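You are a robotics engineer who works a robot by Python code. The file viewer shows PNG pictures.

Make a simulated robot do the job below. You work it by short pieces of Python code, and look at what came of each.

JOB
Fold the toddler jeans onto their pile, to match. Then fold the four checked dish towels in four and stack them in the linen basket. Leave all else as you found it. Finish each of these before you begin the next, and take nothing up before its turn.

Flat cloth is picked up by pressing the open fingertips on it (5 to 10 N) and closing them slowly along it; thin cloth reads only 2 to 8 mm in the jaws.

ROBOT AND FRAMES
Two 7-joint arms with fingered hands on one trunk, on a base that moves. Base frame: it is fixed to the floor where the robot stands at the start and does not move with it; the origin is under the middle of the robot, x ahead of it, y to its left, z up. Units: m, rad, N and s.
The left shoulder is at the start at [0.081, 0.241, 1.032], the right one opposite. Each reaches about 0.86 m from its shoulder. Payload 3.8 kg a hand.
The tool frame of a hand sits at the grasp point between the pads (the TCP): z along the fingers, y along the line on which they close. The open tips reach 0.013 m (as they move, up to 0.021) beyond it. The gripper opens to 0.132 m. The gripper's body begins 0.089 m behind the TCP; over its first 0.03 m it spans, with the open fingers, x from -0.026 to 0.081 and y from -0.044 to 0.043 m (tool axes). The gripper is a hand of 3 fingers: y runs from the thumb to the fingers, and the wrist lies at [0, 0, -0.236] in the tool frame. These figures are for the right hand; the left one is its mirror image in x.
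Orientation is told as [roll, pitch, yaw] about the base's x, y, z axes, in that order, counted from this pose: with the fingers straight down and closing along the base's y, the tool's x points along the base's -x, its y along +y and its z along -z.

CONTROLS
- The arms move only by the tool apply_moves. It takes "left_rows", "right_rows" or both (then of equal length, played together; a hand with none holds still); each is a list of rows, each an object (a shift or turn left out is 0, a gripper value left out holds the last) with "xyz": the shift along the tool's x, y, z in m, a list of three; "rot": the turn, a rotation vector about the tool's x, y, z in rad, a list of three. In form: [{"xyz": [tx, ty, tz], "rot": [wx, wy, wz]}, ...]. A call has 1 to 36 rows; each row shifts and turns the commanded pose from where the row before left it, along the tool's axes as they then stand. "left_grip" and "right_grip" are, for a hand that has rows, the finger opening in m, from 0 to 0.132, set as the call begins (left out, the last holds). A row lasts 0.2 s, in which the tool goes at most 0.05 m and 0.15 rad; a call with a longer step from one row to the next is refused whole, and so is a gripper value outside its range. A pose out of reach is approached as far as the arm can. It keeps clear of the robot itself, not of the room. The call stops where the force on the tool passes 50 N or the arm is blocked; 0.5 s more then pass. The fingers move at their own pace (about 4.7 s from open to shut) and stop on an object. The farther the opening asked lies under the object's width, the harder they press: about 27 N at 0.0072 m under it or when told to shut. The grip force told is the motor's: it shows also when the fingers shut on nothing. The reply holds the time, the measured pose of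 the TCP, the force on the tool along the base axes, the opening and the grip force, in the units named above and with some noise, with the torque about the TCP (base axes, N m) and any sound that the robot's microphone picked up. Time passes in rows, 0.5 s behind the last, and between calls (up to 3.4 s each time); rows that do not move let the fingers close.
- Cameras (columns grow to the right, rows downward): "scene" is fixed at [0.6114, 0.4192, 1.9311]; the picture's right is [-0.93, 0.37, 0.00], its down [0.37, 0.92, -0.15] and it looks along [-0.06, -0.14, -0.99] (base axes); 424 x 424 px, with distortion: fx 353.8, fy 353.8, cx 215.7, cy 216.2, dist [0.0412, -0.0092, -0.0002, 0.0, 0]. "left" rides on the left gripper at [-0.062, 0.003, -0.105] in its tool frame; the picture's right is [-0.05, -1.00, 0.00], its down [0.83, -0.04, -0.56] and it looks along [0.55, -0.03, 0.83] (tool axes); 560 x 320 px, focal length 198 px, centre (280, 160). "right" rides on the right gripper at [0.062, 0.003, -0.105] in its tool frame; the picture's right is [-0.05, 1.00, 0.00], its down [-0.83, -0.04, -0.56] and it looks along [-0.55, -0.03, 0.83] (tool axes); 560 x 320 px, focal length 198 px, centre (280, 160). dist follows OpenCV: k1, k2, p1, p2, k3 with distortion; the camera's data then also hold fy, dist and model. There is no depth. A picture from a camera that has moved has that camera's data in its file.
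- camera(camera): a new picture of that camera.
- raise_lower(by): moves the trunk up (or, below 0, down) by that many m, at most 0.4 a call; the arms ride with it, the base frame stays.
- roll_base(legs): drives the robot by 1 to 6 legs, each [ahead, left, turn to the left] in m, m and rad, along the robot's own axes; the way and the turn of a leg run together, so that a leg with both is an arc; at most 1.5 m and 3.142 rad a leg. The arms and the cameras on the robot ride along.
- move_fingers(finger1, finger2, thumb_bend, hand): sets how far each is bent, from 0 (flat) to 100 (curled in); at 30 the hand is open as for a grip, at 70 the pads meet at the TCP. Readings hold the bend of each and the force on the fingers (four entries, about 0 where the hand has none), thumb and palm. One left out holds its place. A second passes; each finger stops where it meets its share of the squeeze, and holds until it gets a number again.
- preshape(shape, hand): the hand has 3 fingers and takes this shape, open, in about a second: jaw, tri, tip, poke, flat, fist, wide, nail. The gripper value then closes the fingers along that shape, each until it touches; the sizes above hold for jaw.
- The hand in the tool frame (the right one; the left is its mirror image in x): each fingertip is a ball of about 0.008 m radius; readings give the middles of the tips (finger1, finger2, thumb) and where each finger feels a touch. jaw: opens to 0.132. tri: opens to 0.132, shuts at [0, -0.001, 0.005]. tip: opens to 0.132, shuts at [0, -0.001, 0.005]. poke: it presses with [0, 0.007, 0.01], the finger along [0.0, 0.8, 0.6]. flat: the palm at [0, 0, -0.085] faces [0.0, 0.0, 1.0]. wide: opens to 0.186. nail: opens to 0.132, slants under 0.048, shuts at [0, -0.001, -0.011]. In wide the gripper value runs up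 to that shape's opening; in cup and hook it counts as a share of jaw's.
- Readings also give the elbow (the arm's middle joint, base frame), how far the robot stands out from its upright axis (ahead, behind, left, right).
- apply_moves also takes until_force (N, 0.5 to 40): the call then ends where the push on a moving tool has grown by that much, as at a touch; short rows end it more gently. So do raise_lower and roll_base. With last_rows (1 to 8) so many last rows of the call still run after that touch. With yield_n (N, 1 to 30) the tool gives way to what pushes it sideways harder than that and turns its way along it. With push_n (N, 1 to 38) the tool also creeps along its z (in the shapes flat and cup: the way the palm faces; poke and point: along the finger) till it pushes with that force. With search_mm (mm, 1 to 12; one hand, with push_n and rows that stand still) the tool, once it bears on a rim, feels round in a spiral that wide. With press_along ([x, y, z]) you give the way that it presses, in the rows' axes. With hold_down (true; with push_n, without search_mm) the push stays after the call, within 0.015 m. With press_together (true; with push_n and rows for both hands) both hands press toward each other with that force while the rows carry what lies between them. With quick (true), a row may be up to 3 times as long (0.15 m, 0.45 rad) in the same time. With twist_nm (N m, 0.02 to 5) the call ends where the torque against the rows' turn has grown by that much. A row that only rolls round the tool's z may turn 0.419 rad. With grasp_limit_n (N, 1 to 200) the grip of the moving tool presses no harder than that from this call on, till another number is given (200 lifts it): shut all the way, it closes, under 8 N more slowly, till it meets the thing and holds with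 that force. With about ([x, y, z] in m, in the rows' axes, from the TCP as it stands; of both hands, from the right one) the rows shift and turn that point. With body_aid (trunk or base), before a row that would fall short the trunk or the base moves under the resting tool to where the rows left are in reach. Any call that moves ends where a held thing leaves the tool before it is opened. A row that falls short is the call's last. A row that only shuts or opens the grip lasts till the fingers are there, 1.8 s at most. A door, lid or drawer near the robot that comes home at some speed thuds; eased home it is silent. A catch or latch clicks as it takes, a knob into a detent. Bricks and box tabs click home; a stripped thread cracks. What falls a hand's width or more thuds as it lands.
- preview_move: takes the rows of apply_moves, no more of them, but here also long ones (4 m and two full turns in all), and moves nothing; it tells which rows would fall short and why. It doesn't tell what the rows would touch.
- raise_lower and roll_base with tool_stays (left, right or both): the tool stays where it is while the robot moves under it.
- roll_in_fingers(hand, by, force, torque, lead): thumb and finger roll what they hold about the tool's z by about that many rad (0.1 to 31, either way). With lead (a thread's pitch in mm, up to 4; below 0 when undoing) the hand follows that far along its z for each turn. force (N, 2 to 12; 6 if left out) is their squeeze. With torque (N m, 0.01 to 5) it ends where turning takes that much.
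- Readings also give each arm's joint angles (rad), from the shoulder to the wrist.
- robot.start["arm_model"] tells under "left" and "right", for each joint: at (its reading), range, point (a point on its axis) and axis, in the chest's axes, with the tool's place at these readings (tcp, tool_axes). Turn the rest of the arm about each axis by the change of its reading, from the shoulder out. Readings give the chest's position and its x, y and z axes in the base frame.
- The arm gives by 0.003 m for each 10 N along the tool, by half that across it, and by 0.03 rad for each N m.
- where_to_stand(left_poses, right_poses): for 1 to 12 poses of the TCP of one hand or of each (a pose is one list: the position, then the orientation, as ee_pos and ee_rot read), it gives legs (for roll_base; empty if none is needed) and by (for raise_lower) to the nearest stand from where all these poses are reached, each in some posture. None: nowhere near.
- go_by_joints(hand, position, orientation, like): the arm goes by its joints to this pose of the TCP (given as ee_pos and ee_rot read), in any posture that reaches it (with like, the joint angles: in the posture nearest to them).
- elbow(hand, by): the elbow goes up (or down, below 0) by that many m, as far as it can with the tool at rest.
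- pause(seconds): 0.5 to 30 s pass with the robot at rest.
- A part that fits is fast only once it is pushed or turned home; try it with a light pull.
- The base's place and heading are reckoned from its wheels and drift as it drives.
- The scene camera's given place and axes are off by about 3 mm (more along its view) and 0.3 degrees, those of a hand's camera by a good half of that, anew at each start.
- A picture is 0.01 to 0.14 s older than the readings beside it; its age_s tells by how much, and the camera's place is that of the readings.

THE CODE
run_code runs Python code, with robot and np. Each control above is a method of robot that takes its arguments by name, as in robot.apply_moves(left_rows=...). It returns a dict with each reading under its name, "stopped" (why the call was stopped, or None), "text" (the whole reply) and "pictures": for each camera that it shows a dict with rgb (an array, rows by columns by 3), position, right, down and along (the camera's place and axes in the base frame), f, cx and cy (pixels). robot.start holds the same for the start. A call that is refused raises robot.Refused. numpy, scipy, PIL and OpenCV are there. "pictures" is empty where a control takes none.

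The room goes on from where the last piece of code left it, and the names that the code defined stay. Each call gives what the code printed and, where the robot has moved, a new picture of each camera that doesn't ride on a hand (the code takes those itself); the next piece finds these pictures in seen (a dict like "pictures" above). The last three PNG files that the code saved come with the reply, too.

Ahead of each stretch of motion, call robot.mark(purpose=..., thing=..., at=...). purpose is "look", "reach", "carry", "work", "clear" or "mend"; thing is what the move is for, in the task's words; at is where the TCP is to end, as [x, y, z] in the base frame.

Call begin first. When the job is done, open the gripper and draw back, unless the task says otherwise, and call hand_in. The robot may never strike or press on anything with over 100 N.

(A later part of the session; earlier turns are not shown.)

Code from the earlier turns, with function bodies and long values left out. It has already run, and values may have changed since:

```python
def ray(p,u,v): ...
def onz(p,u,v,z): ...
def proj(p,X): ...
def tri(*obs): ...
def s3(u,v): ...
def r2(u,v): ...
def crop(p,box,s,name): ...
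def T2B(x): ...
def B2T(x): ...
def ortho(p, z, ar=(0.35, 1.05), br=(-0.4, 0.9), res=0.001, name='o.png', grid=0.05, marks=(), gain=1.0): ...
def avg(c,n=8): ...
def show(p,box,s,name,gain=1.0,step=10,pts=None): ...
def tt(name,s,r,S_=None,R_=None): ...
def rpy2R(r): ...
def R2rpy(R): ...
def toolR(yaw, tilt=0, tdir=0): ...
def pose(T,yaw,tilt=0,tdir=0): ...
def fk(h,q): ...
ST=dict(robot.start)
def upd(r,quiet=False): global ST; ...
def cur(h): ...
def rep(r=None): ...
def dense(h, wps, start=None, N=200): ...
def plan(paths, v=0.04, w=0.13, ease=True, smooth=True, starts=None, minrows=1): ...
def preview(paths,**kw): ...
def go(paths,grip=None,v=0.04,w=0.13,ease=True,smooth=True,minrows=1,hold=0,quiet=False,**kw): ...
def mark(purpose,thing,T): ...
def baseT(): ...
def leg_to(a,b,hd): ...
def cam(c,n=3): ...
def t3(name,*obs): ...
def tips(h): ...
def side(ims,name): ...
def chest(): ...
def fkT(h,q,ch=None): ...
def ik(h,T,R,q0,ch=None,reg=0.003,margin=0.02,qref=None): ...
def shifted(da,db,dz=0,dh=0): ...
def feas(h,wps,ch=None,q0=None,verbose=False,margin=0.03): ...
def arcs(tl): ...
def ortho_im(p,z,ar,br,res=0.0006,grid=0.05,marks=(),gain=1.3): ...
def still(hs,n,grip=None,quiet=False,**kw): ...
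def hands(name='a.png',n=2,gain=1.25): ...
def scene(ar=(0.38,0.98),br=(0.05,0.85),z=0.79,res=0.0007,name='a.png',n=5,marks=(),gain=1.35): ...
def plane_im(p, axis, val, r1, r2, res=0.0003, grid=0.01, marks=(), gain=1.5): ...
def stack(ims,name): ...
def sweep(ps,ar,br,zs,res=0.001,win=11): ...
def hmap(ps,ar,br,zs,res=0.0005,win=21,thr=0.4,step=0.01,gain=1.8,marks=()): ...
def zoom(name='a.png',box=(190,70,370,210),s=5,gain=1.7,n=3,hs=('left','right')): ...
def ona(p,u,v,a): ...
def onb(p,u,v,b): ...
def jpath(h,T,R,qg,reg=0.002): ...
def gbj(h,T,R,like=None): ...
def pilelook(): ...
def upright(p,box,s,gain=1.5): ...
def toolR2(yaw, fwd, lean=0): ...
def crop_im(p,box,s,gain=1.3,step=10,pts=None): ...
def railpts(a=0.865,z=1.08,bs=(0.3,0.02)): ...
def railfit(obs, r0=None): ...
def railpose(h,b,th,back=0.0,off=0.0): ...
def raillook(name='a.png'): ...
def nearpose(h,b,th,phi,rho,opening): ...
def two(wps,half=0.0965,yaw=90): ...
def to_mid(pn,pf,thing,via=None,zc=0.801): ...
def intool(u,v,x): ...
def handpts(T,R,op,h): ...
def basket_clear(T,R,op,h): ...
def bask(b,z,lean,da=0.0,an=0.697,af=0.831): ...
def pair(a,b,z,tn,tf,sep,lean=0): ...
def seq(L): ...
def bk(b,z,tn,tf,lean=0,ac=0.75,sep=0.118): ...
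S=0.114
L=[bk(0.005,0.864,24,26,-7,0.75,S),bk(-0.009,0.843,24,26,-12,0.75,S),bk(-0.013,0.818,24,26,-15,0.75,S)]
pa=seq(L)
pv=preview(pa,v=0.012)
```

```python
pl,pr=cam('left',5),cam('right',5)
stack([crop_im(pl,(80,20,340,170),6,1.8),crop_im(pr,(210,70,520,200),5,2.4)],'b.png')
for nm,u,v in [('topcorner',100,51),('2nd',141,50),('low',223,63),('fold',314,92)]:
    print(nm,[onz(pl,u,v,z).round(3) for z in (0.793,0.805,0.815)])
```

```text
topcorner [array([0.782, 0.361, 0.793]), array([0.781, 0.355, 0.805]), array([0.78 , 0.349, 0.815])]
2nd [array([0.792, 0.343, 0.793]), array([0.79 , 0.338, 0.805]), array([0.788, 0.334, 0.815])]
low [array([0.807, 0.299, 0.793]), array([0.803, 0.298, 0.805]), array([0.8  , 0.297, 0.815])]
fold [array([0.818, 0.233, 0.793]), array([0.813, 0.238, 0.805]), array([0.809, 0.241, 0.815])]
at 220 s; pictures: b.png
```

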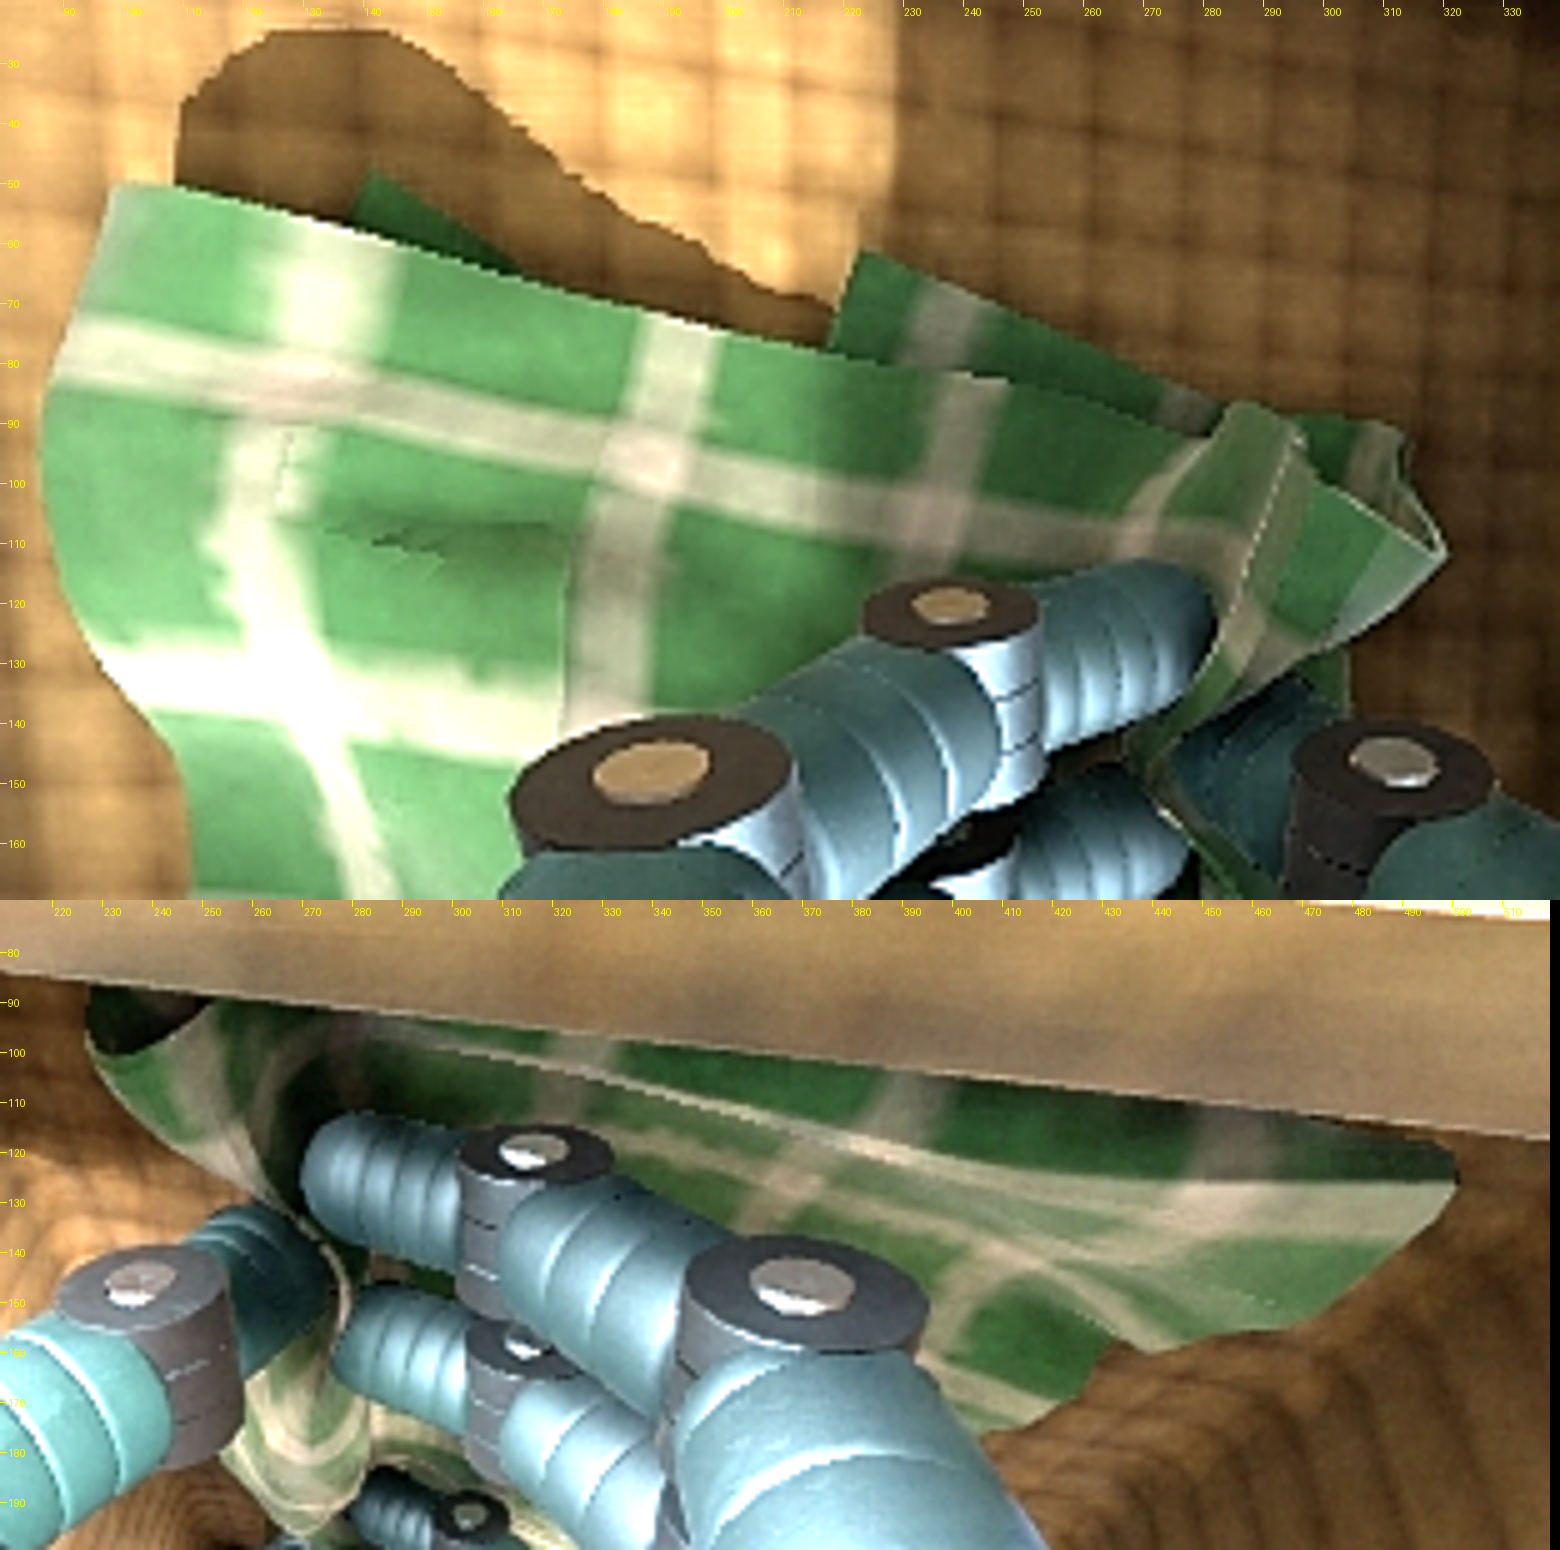

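```python
L0=[bk(0.0,0.865,24,26,-8,0.75,S),bk(0.05,0.918,24,26,0,0.748,S),bk(0.14,0.93,24,26,5,0.742,S),bk(0.245,0.935,24,26,12,0.742,S)]
L1=[bk(0.225,0.91,24,26,18,0.75,S),bk(0.18,0.888,24,26,20,0.75,S),bk(0.13,0.884,24,26,20,0.75,S),bk(0.10,0.878,24,26,20,0.75,S),bk(0.083,0.855,24,26,20,0.75,S),bk(0.068,0.828,24,26,18,0.75,S)]
L2=[bk(0.05,0.817,24,26,12,0.75,S),bk(0.025,0.815,24,26,3,0.75,S),bk(0.002,0.815,24,26,-8,0.75,S)]
def railclear(T,R,op,h):
    X,r=handpts(T,R,op,h);return round(float(np.min(np.hypot(X[:,0]-0.864,X[:,2]-1.081)-r-0.01)),3)
for x in L0+L1+L2: print(np.round(x['left'][0],3),[float(basket_clear(*x[h],0.0,h)) for h in ('left','right')],railclear(*x['left'],0,'left'),'lowest',round(min((handpts(*x['left'],0,'left')[0][:,2]-handpts(*x['left'],0,'left')[1])),4))
print(robot.preview_move(**plan(seq(L0+L1+L2),v=0.04))['text'])
```

```text
[0.807 0.    0.865] [0.0404, 0.0377] 0.071 lowest 0.8462
[0.805 0.05  0.918] [0.0706, 0.0689] 0.029 lowest 0.9002
[0.799 0.14  0.93 ] [0.0579, 0.0582] 0.029 lowest 0.913
[0.799 0.245 0.935] [0.1065, 0.1069] 0.028 lowest 0.9191
[0.807 0.225 0.91 ] [0.069, 0.0694] 0.038 lowest 0.8952
[0.807 0.18  0.888] [0.0285, 0.0286] 0.057 lowest 0.873
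[0.807 0.13  0.884] [0.012, 0.012] 0.06 lowest 0.869
[0.807 0.1   0.878] [0.0098, 0.0101] 0.065 lowest 0.863
[0.807 0.083 0.855] [0.01, 0.0104] 0.086 lowest 0.84
[0.807 0.068 0.828] [0.0104, 0.0112] 0.108 lowest 0.8132
[0.807 0.05  0.817] [0.0202, 0.0205] 0.11 lowest 0.8011
[0.807 0.025 0.815] [0.0322, 0.0219] 0.109 lowest 0.7977
[0.807 0.002 0.815] [0.0174, 0.0172] 0.11 lowest 0.7962
every row is in reach
left fingertips at the last pose, as now bent (base frame): [[0.774, 0.277, 0.814], [0.752, 0.27, 0.805], [0.766, 0.261, 0.813]]
right fingertips at the last pose, as now bent (base frame): [[0.646, 0.228, 0.805], [0.666, 0.237, 0.815], [0.66, 0.22, 0.812]]
at 220 s; pictures: scene
```

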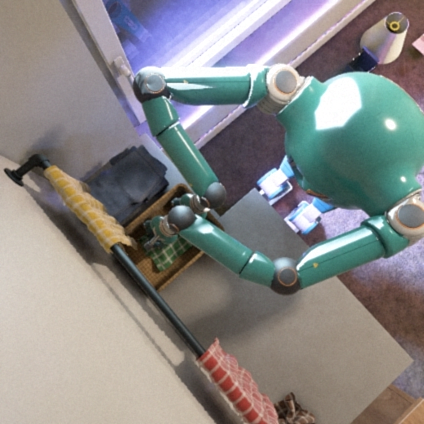

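```python
mark('mend','green checked dish towel',(0.685,0.245,0.935))
go(seq(L0),v=0.025)
hands('a.png',gain=1.4)
mark('mend','green checked dish towel',(0.693,0.068,0.828))
go(seq(L1),v=0.012)
hands('b.png',gain=1.5)
```

```text
t 223.8 stopped: None base [0.1225, 0.2338, 0.329]
  left [0.7992 0.2452 0.9337] z [ 0.44  0.18 -0.88] y [0.   0.98 0.2 ] F [-1.2  0.1  0.1] gap 0.0 gf 15.4 q [ 2.25  0.81 -1.37  1.62 -1.82  1.66 -0.33] elb [0.59 0.48 1.13]
  right [0.6853 0.2449 0.9343] z [ 0.41  0.19 -0.89] y [-0.    0.98  0.21] F [ 1.6 -0.1 -0.1] gap 0.0006 gf 15.6 q [ 2.42  0.77 -1.48  1.92  1.49 -1.28  0.21] elb [ 0.58 -0.1   1.18]
t 229.0 stopped: None base [0.1225, 0.2338, 0.329]
  left [0.8078 0.0685 0.8274] z [ 0.44  0.29 -0.85] y [-0.    0.95  0.32] F [-0.9 -0.2  0.3] gap 0.0 gf 15.3 q [ 2.22  0.11 -1.51  0.87 -1.92  1.58 -0.39] elb [0.58 0.27 1.06]
  right [0.6925 0.0673 0.8292] z [ 0.41  0.28 -0.87] y [0.   0.95 0.31] F [ 0.5 -0.1 -0.4] gap 0.0006 gf 14.9 q [ 2.09  1.33 -1.58  2.27  1.2  -0.97  0.06] elb [ 0.51 -0.27  1.11]
at 229 s; pictures: scene, a.png, b.png
```

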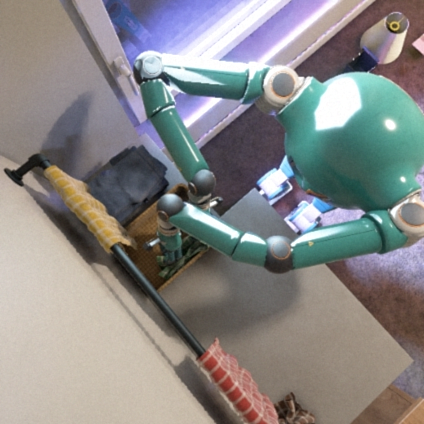

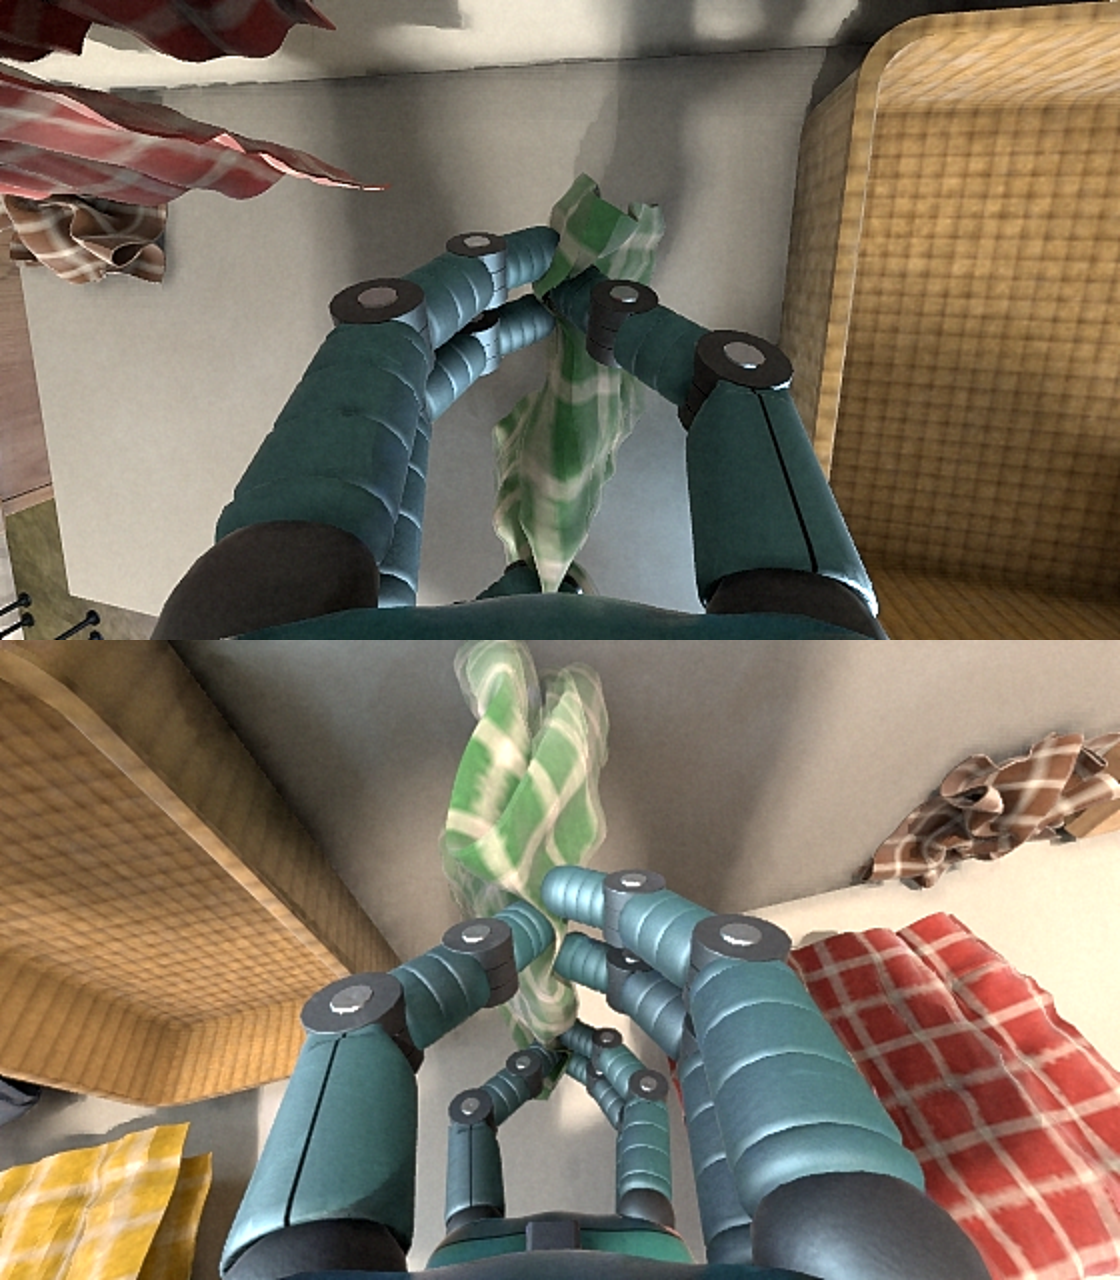

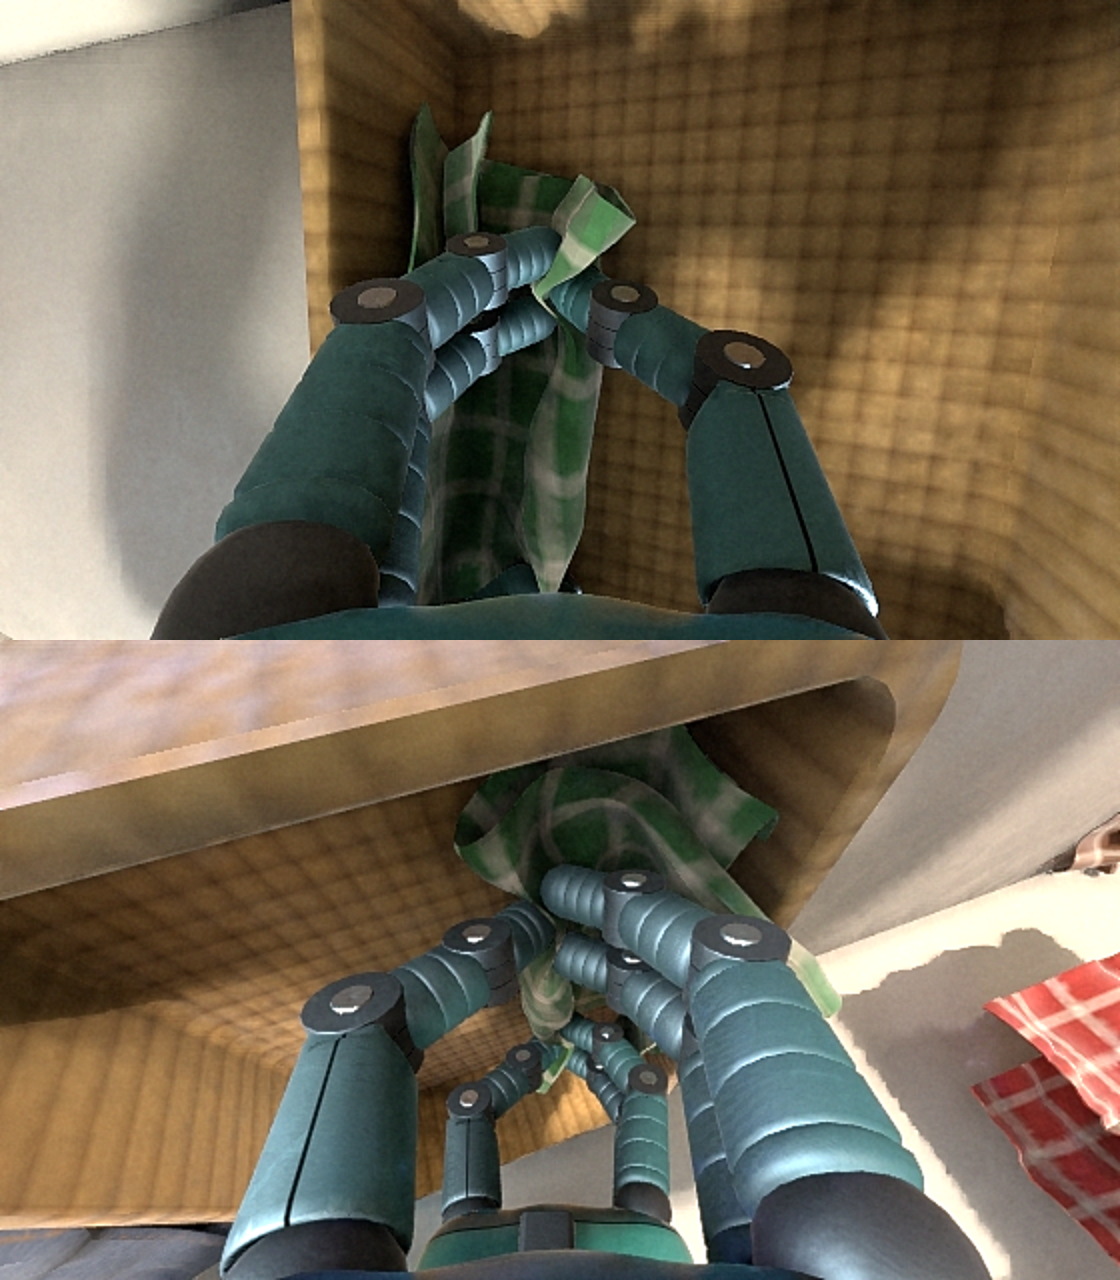

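```python
L2=[bk(0.05,0.82,24,26,14,0.75,S),bk(0.025,0.817,24,26,6,0.75,S),bk(0.004,0.817,24,26,-4,0.75,S)]
mark('carry','green checked dish towel',(0.693,0.004,0.817))
go(seq(L2),v=0.008)
pl,pr=hands('b.png',4,gain=1.6);scene(ar=(0.55,0.95),br=(-0.15,0.3),res=0.0005,name='a.png',gain=1.6)
```

```text
t 231.4 stopped: None base [0.1225, 0.2338, 0.329]
  left [0.8071 0.0039 0.8186] z [ 0.44 -0.07 -0.9 ] y [-0.    1.   -0.07] F [-0.2  0.8  0.2] gap 0.0 gf 15.0 q [ 2.15  0.18 -1.39  0.99 -1.94  1.32 -0.22] elb [0.59 0.3  1.05]
  right [0.6932 0.0041 0.8172] z [ 0.41 -0.07 -0.91] y [ 0.01  1.   -0.07] F [ 0.1  0.2 -0.5] gap 0.0006 gf 15.2 q [ 2.18  1.26 -1.68  2.26  1.19 -1.29 -0.02] elb [ 0.53 -0.25  1.12]
at 232 s; pictures: scene, b.png, a.png
```

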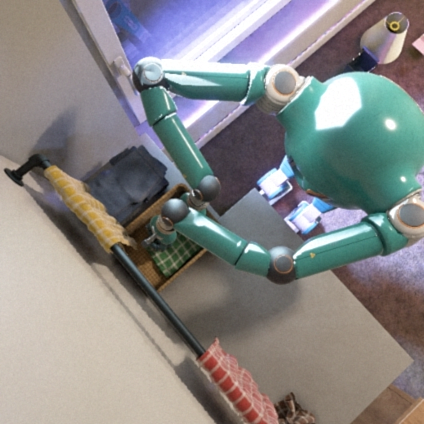

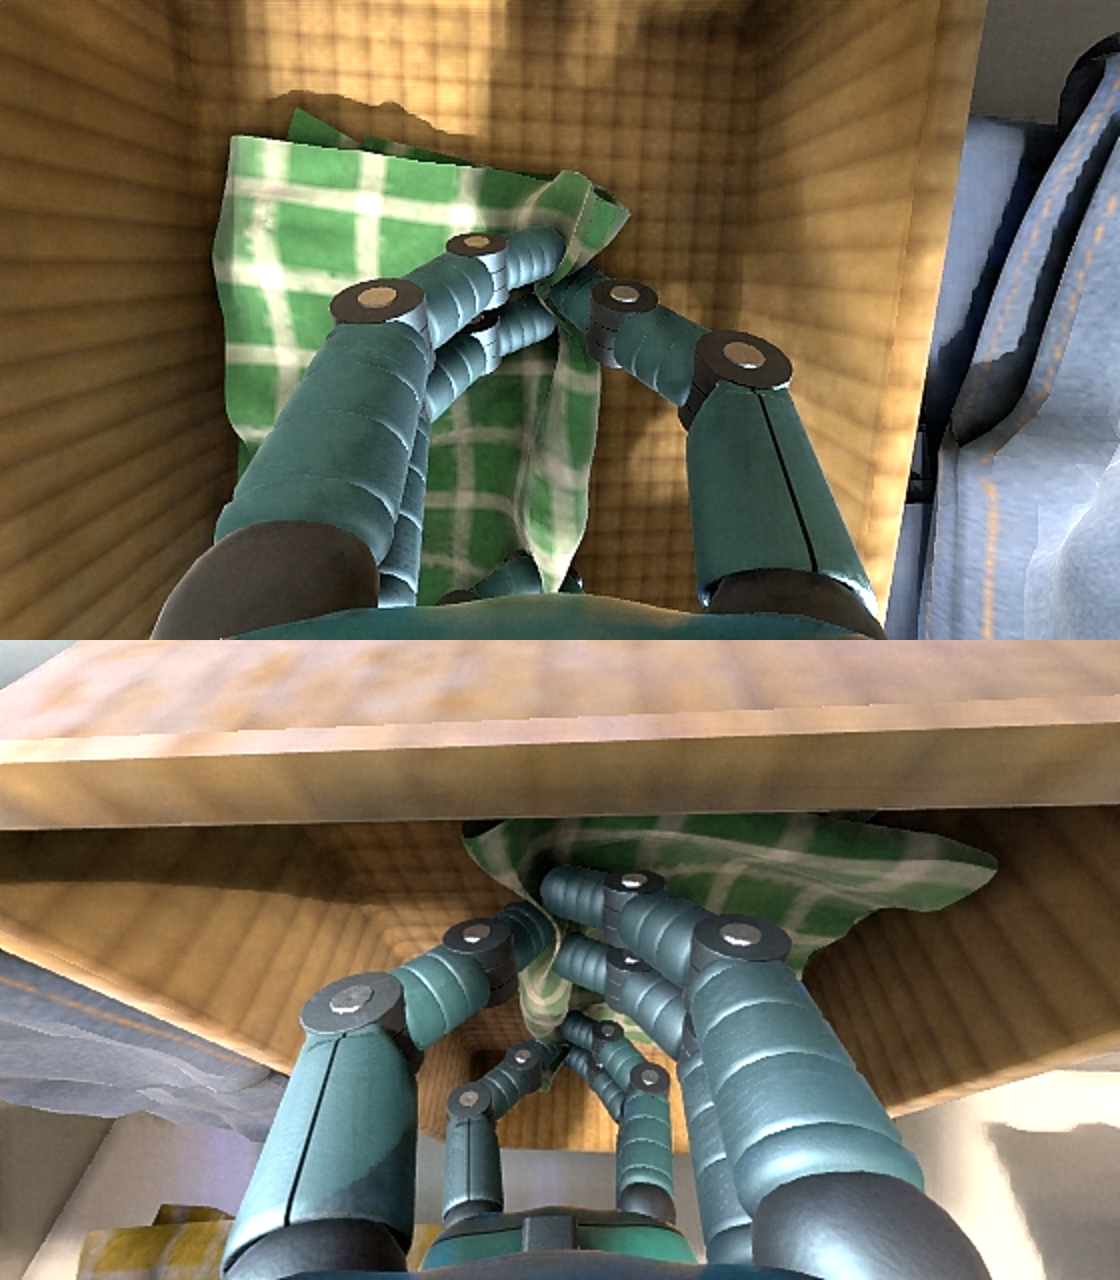

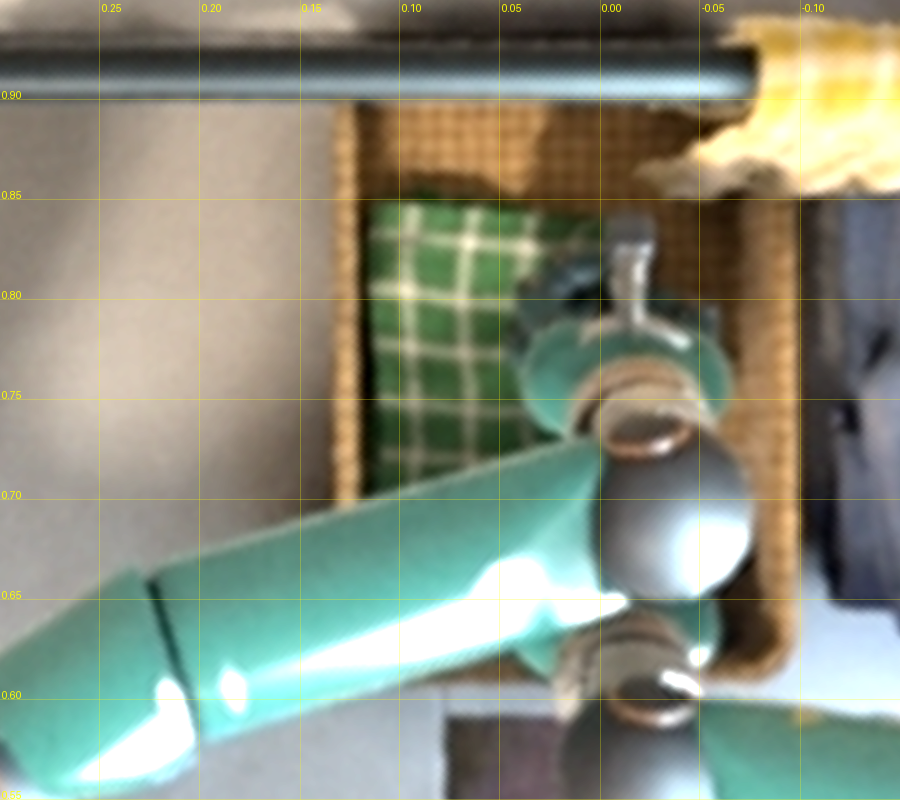

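```python
print([B2T(onz(pl,u,v,z)).round(3) for u,v,z in ((116,68,0.805),(147,54,0.797),(181,68,0.793))])
mark('clear','green checked dish towel',(0.68,0.02,0.93))
go(seq([bk(-0.009,0.817,24,26,-14,0.75,S)]),v=0.003,w=0.04,grip={'left':0.024,'right':0.024},minrows=6,ease=False,quiet=True)
go(seq([bk(-0.004,0.865,24,26,-12,0.75,S),bk(0.035,0.925,24,26,-3,0.735,0.13)]),v=0.025)
pl,pr=hands('b.png',4,gain=1.6)
K=hmap((pr,pl),(0.62,0.9),(-0.07,0.125),np.arange(0.785,0.85,0.001),res=0.0004);K.save('a.png')
```

```text
[array([0.851, 0.103, 0.805]), array([0.863, 0.089, 0.797]), array([0.857, 0.07 , 0.793])]
t 235.2 stopped: None base [0.1225, 0.2338, 0.329]
  left [0.7999 0.0352 0.9247] z [ 0.44 -0.05 -0.9 ] y [ 0.    1.   -0.05] F [-0.3  0.2  0. ] gap 0.0241 gf 0.1 q [ 2.29  0.31 -1.31  1.12 -1.83  1.49 -0.25] elb [0.59 0.33 1.11]
  right [0.6696 0.0354 0.9251] z [ 0.41 -0.05 -0.91] y [-0.    1.   -0.05] F [ 0.1 -0.3 -0.2] gap 0.0237 gf 0.1 q [ 2.42  1.27 -1.56  2.27  1.51 -1.43 -0.05] elb [ 0.52 -0.24  1.18]
at 235 s; pictures: scene, b.png, a.png
```

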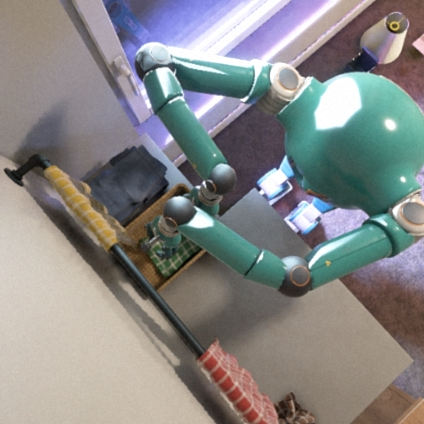

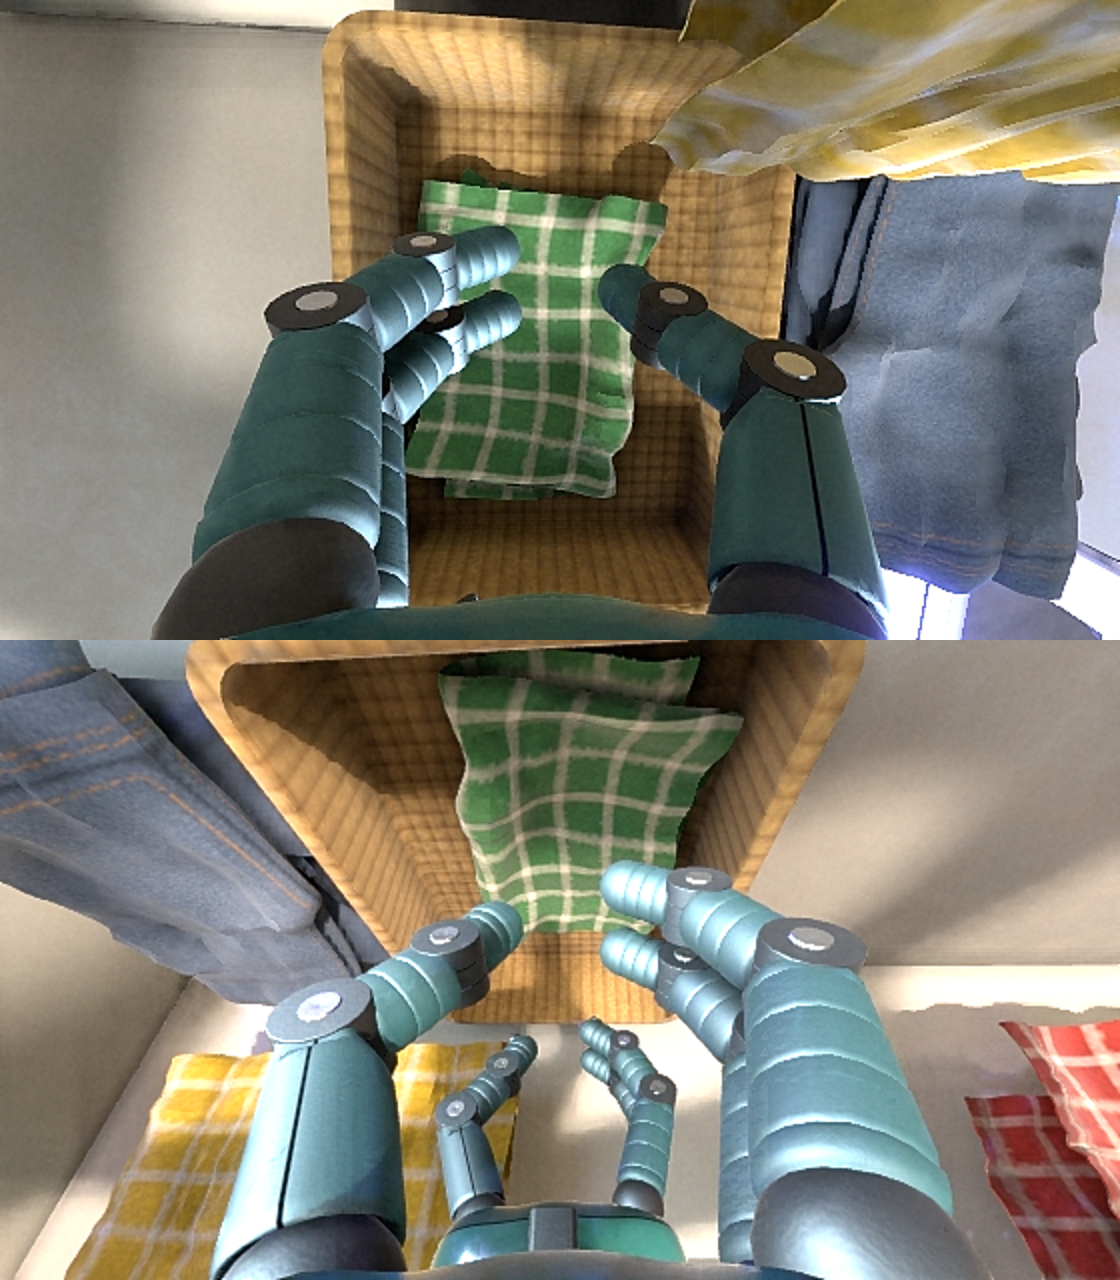

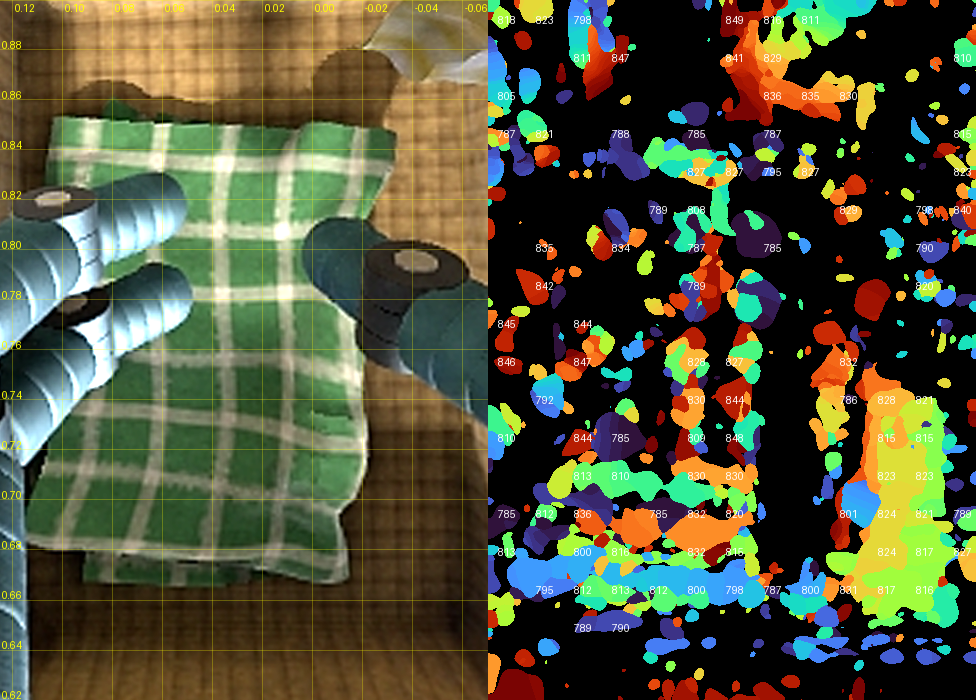

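```python
print({k:v for k,v in ST.items() if 'stand' in k or 'chest' in k or 'trunk' in k or 'out' in k})
print(baseT())
for (ba,bb,hd) in [(0.192,0.181,0),(0.192,0.1,0),(0.192,0.03,0),(0.192,-0.03,0),(0.17,0.1,-12),(0.17,0.05,-12),(0.15,0.1,-20)]:
    a0,b0,h0=baseT();ch=shifted(ba-a0,bb-b0,0,hd)
    for th in (16,25,35):
        el,ql=feas('left',[((0.75,0.0,1.1),toolR(60,th)),railpose('left',-0.022,th,0.04),railpose('left',-0.022,th)],ch)
        er,qr=feas('right',[((0.70,-0.1,1.1),toolR(60,th)),railpose('right',-0.213,th,0.04),railpose('right',-0.213,th)],ch)
        print((ba,bb,hd),th,'L',el,'R',er,'elbR',fkT('right',qr,ch)[2][3].round(2),qr.round(2))
```

```text
{'trunk travel left (down, up)': [-0.341, 0.14], 'stands out': [0.63, 0.28, 0.31, 0.49], 'chest position': [0.1683, 0.25, 1.0397], 'chest axes': [[0.8203, 0.2821, -0.4976], [-0.3252, 0.9457, 0.0], [0.4705, 0.1618, 0.8674]], "left joints allow a turn about the tool's z of": [2.618, -3.316], "right joints allow a turn about the tool's z of": [2.793, -2.793]}
(np.float64(0.19194386002299954), np.float64(0.18118014405411859), np.float64(-0.0026125578789226167))
(0.192, 0.181, 0) 16 L 0.0826 R 0.0096 elbR [ 0.53 -0.23  1.17] [ 2.36  1.2  -1.27  0.83  1.58 -1.77 -2.97]
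(0.192, 0.181, 0) 25 L 0.0553 R 0.0 elbR [ 0.5  -0.26  1.18] [ 2.41  1.36 -1.43  1.1   1.67 -1.55 -2.86]
(0.192, 0.181, 0) 35 L 0.0285 R 0.0 elbR [ 0.46 -0.3   1.17] [ 2.4   1.51 -1.45  1.36  1.63 -1.35 -2.74]
(0.192, 0.1, 0) 16 L 0.0472 R 0.0 elbR [ 0.54 -0.29  1.19] [ 2.44  1.13 -1.42  0.94  1.69 -1.72 -2.79]
(0.192, 0.1, 0) 25 L 0.018 R 0.0 elbR [ 0.51 -0.32  1.18] [ 2.43  1.27 -1.41  1.22  1.65 -1.56 -2.65]
(0.192, 0.1, 0) 35 L 0.0 R 0.0 elbR [ 0.48 -0.36  1.18] [ 2.43  1.4  -1.45  1.46  1.58 -1.38 -2.53]
(0.192, 0.03, 0) 16 L 0.021 R 0.0 elbR [ 0.55 -0.33  1.19] [ 2.46  1.03 -1.4   0.99  1.7  -1.72 -2.64]
(0.192, 0.03, 0) 25 L 0.0 R 0.0 elbR [ 0.53 -0.36  1.19] [ 2.45  1.16 -1.41  1.26  1.64 -1.57 -2.5 ]
(0.192, 0.03, 0) 35 L 0.0 R 0.0 elbR [ 0.51 -0.39  1.19] [ 2.46  1.28 -1.46  1.5   1.55 -1.4  -2.37]
(0.192, -0.03, 0) 16 L 0.0022 R 0.0 elbR [ 0.56 -0.35  1.2 ] [ 2.47  0.92 -1.4   0.97  1.7  -1.72 -2.54]
(0.192, -0.03, 0) 25 L 0.0 R 0.0 elbR [ 0.55 -0.39  1.2 ] [ 2.47  1.05 -1.41  1.24  1.63 -1.57 -2.4 ]
(0.192, -0.03, 0) 35 L 0.0 R 0.0 elbR [ 0.53 -0.42  1.2 ] [ 2.49  1.16 -1.47  1.48  1.53 -1.41 -2.25]
(0.17, 0.1, -12) 16 L 0.0234 R 0.0266 elbR [ 0.5  -0.22  1.18] [ 2.44  0.67 -1.29  0.48  1.58 -1.67 -2.97]
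(0.17, 0.1, -12) 25 L 0.0 R 0.0 elbR [ 0.49 -0.25  1.19] [ 2.45  0.77 -1.39  0.67  1.66 -1.52 -2.9 ]
(0.17, 0.1, -12) 35 L 0.0 R 0.0 elbR [ 0.46 -0.31  1.18] [ 2.42  0.97 -1.41  1.07  1.6  -1.32 -2.69]
(0.17, 0.05, -12) 16 L 0.0047 R 0.0202 elbR [ 0.51 -0.23  1.18] [ 2.48  0.54 -1.3   0.35  1.58 -1.68 -2.97]
(0.17, 0.05, -12) 25 L 0.0 R 0.0 elbR [ 0.5  -0.28  1.19] [ 2.47  0.71 -1.39  0.71  1.66 -1.52 -2.8 ]
(0.17, 0.05, -12) 35 L 0.0 R 0.0 elbR [ 0.47 -0.34  1.19] [ 2.45  0.9  -1.42  1.1   1.58 -1.33 -2.58]
(0.15, 0.1, -20) 16 L 0.0107 R 0.0631 elbR [ 0.45 -0.21  1.17] [ 2.46  0.49 -1.28  0.41  1.58 -1.56 -2.97]
(0.15, 0.1, -20) 25 L 0.0 R 0.0301 elbR [ 0.45 -0.22  1.17] [ 2.45  0.51 -1.29  0.45  1.58 -1.46 -2.97]
(0.15, 0.1, -20) 35 L 0.0 R 0.0 elbR [ 0.45 -0.24  1.17] [ 2.45  0.57 -1.37  0.54  1.64 -1.31 -2.96]
at 235 s; pictures: none, as the robot has not moved
```

```python
pa={'left':[((0.75,0.07,0.96),toolR(25,26)),((0.735,0.078,1.08),toolR(70,28)),((0.80,0.078,1.15),toolR(90,30))],
    'right':[((0.65,-0.04,0.98),toolR(25,24)),((0.72,-0.105,1.09),toolR(70,22)),((0.815,-0.113,1.155),toolR(90,20))]}
pv=preview(pa,v=0.04)
if 'every row' in pv['text']:
    mark('reach','yellow checked dish towel',(0.815,-0.213,1.155))
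    go(pa,v=0.04,grip={'left':0.046,'right':0.046})
    P1=(cam('left',3),cam('right',3))
    upd(robot.roll_base(legs=[leg_to(0.19,0.081,0)]))
    P2=hands('b.png',3)
    print(baseT())
```

```text
14 rows: every row is in reach
left fingertips at the last pose, as now bent (base frame): [[0.714, 0.342, 1.136], [0.722, 0.32, 1.136], [0.751, 0.342, 1.157]]
right fingertips at the last pose, as now bent (base frame): [[0.795, 0.143, 1.143], [0.787, 0.166, 1.143], [0.827, 0.167, 1.158]]
t 238.5 stopped: None base [0.1225, 0.2338, 0.329]
  left [0.8    0.0768 1.1507] z [ 0.5   0.   -0.87] y [-0.87  0.   -0.5 ] F [-0.2  0.2 -0.1] gap 0.0455 gf 0.0 q [ 2.65  0.32 -1.19  0.74 -1.74  1.74  0.98] elb [0.54 0.31 1.22]
  right [ 0.8147 -0.1132  1.1547] z [ 0.34 -0.   -0.94] y [-0.94 -0.   -0.34] F [ 0.5 -0.2 -0.2] gap 0.0454 gf 0.1 q [ 2.6   1.22 -1.43  1.13  1.73 -1.79 -2.65] elb [ 0.51 -0.22  1.22]
t 240.3 stopped: None base [0.1495, 0.1422, 0.334]
  left [ 0.7983 -0.0175  1.1501] z [ 0.5   0.   -0.86] y [-0.86 -0.   -0.5 ] F [ 0.2  0.6 -0.1] gap 0.0455 gf 0.0 q [ 2.65  0.32 -1.19  0.75 -1.74  1.74  0.98] elb [0.54 0.21 1.22]
  right [ 0.8139 -0.2084  1.1544] z [ 0.34 -0.   -0.94] y [-0.94 -0.   -0.34] F [-0.  -0.3 -0.2] gap 0.0454 gf 0.1 q [ 2.6   1.22 -1.43  1.13  1.73 -1.78 -2.65] elb [ 0.5  -0.32  1.22]
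(np.float64(0.18765081861590555), np.float64(0.08578030235887793), np.float64(0.0023874421210773877))
at 240 s; pictures: scene, b.png
```

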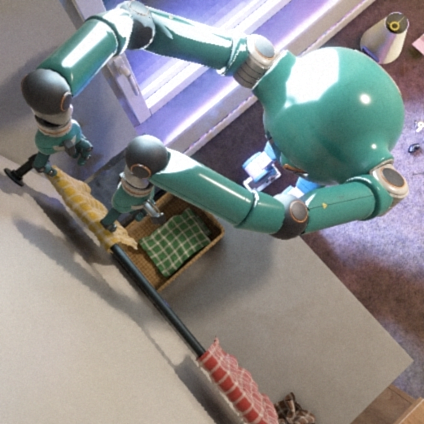

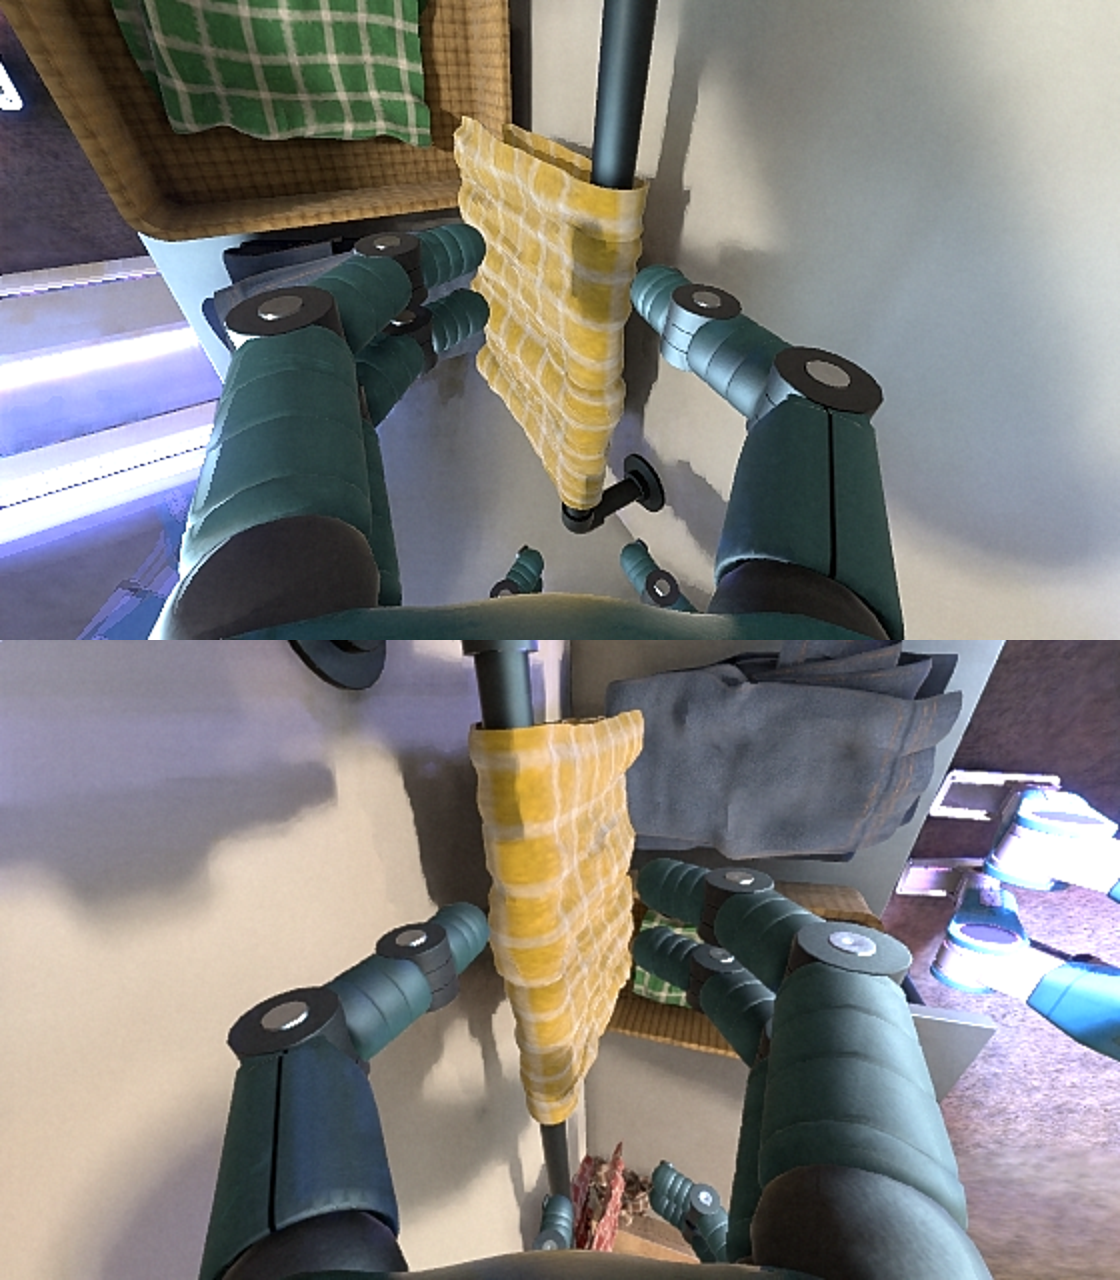

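```python
pl,pr=cam('left',5),cam('right',5)
side([crop_im(pl,(215,0,345,130),7,1.3),crop_im(pr,(215,0,345,130),7,1.3)],'a.png')
def rail_edges(p,vs,u0,u1):
    g=p['rgb'].astype(float).sum(2);out=[]
    for v in vs:
        row=g[v-1:v+2,u0:u1].mean(0);d=np.diff(row);out.append((v,u0+np.argmin(d)+0.5,u0+np.argmax(d)+0.5))
    return out
print(rail_edges(pl,[5,20,40,60],285,340));print(rail_edges(pr,[12,20,30,38],228,280))
```

```text
[(5, np.float64(300.5), np.float64(327.5)), (20, np.float64(299.5), np.float64(325.5)), (40, np.float64(298.5), np.float64(323.5)), (60, np.float64(296.5), np.float64(320.5))]
[(12, np.float64(236.5), np.float64(264.5)), (20, np.float64(238.5), np.float64(264.5)), (30, np.float64(239.5), np.float64(272.5)), (38, np.float64(240.5), np.float64(272.5))]
at 240 s; pictures: a.png
```

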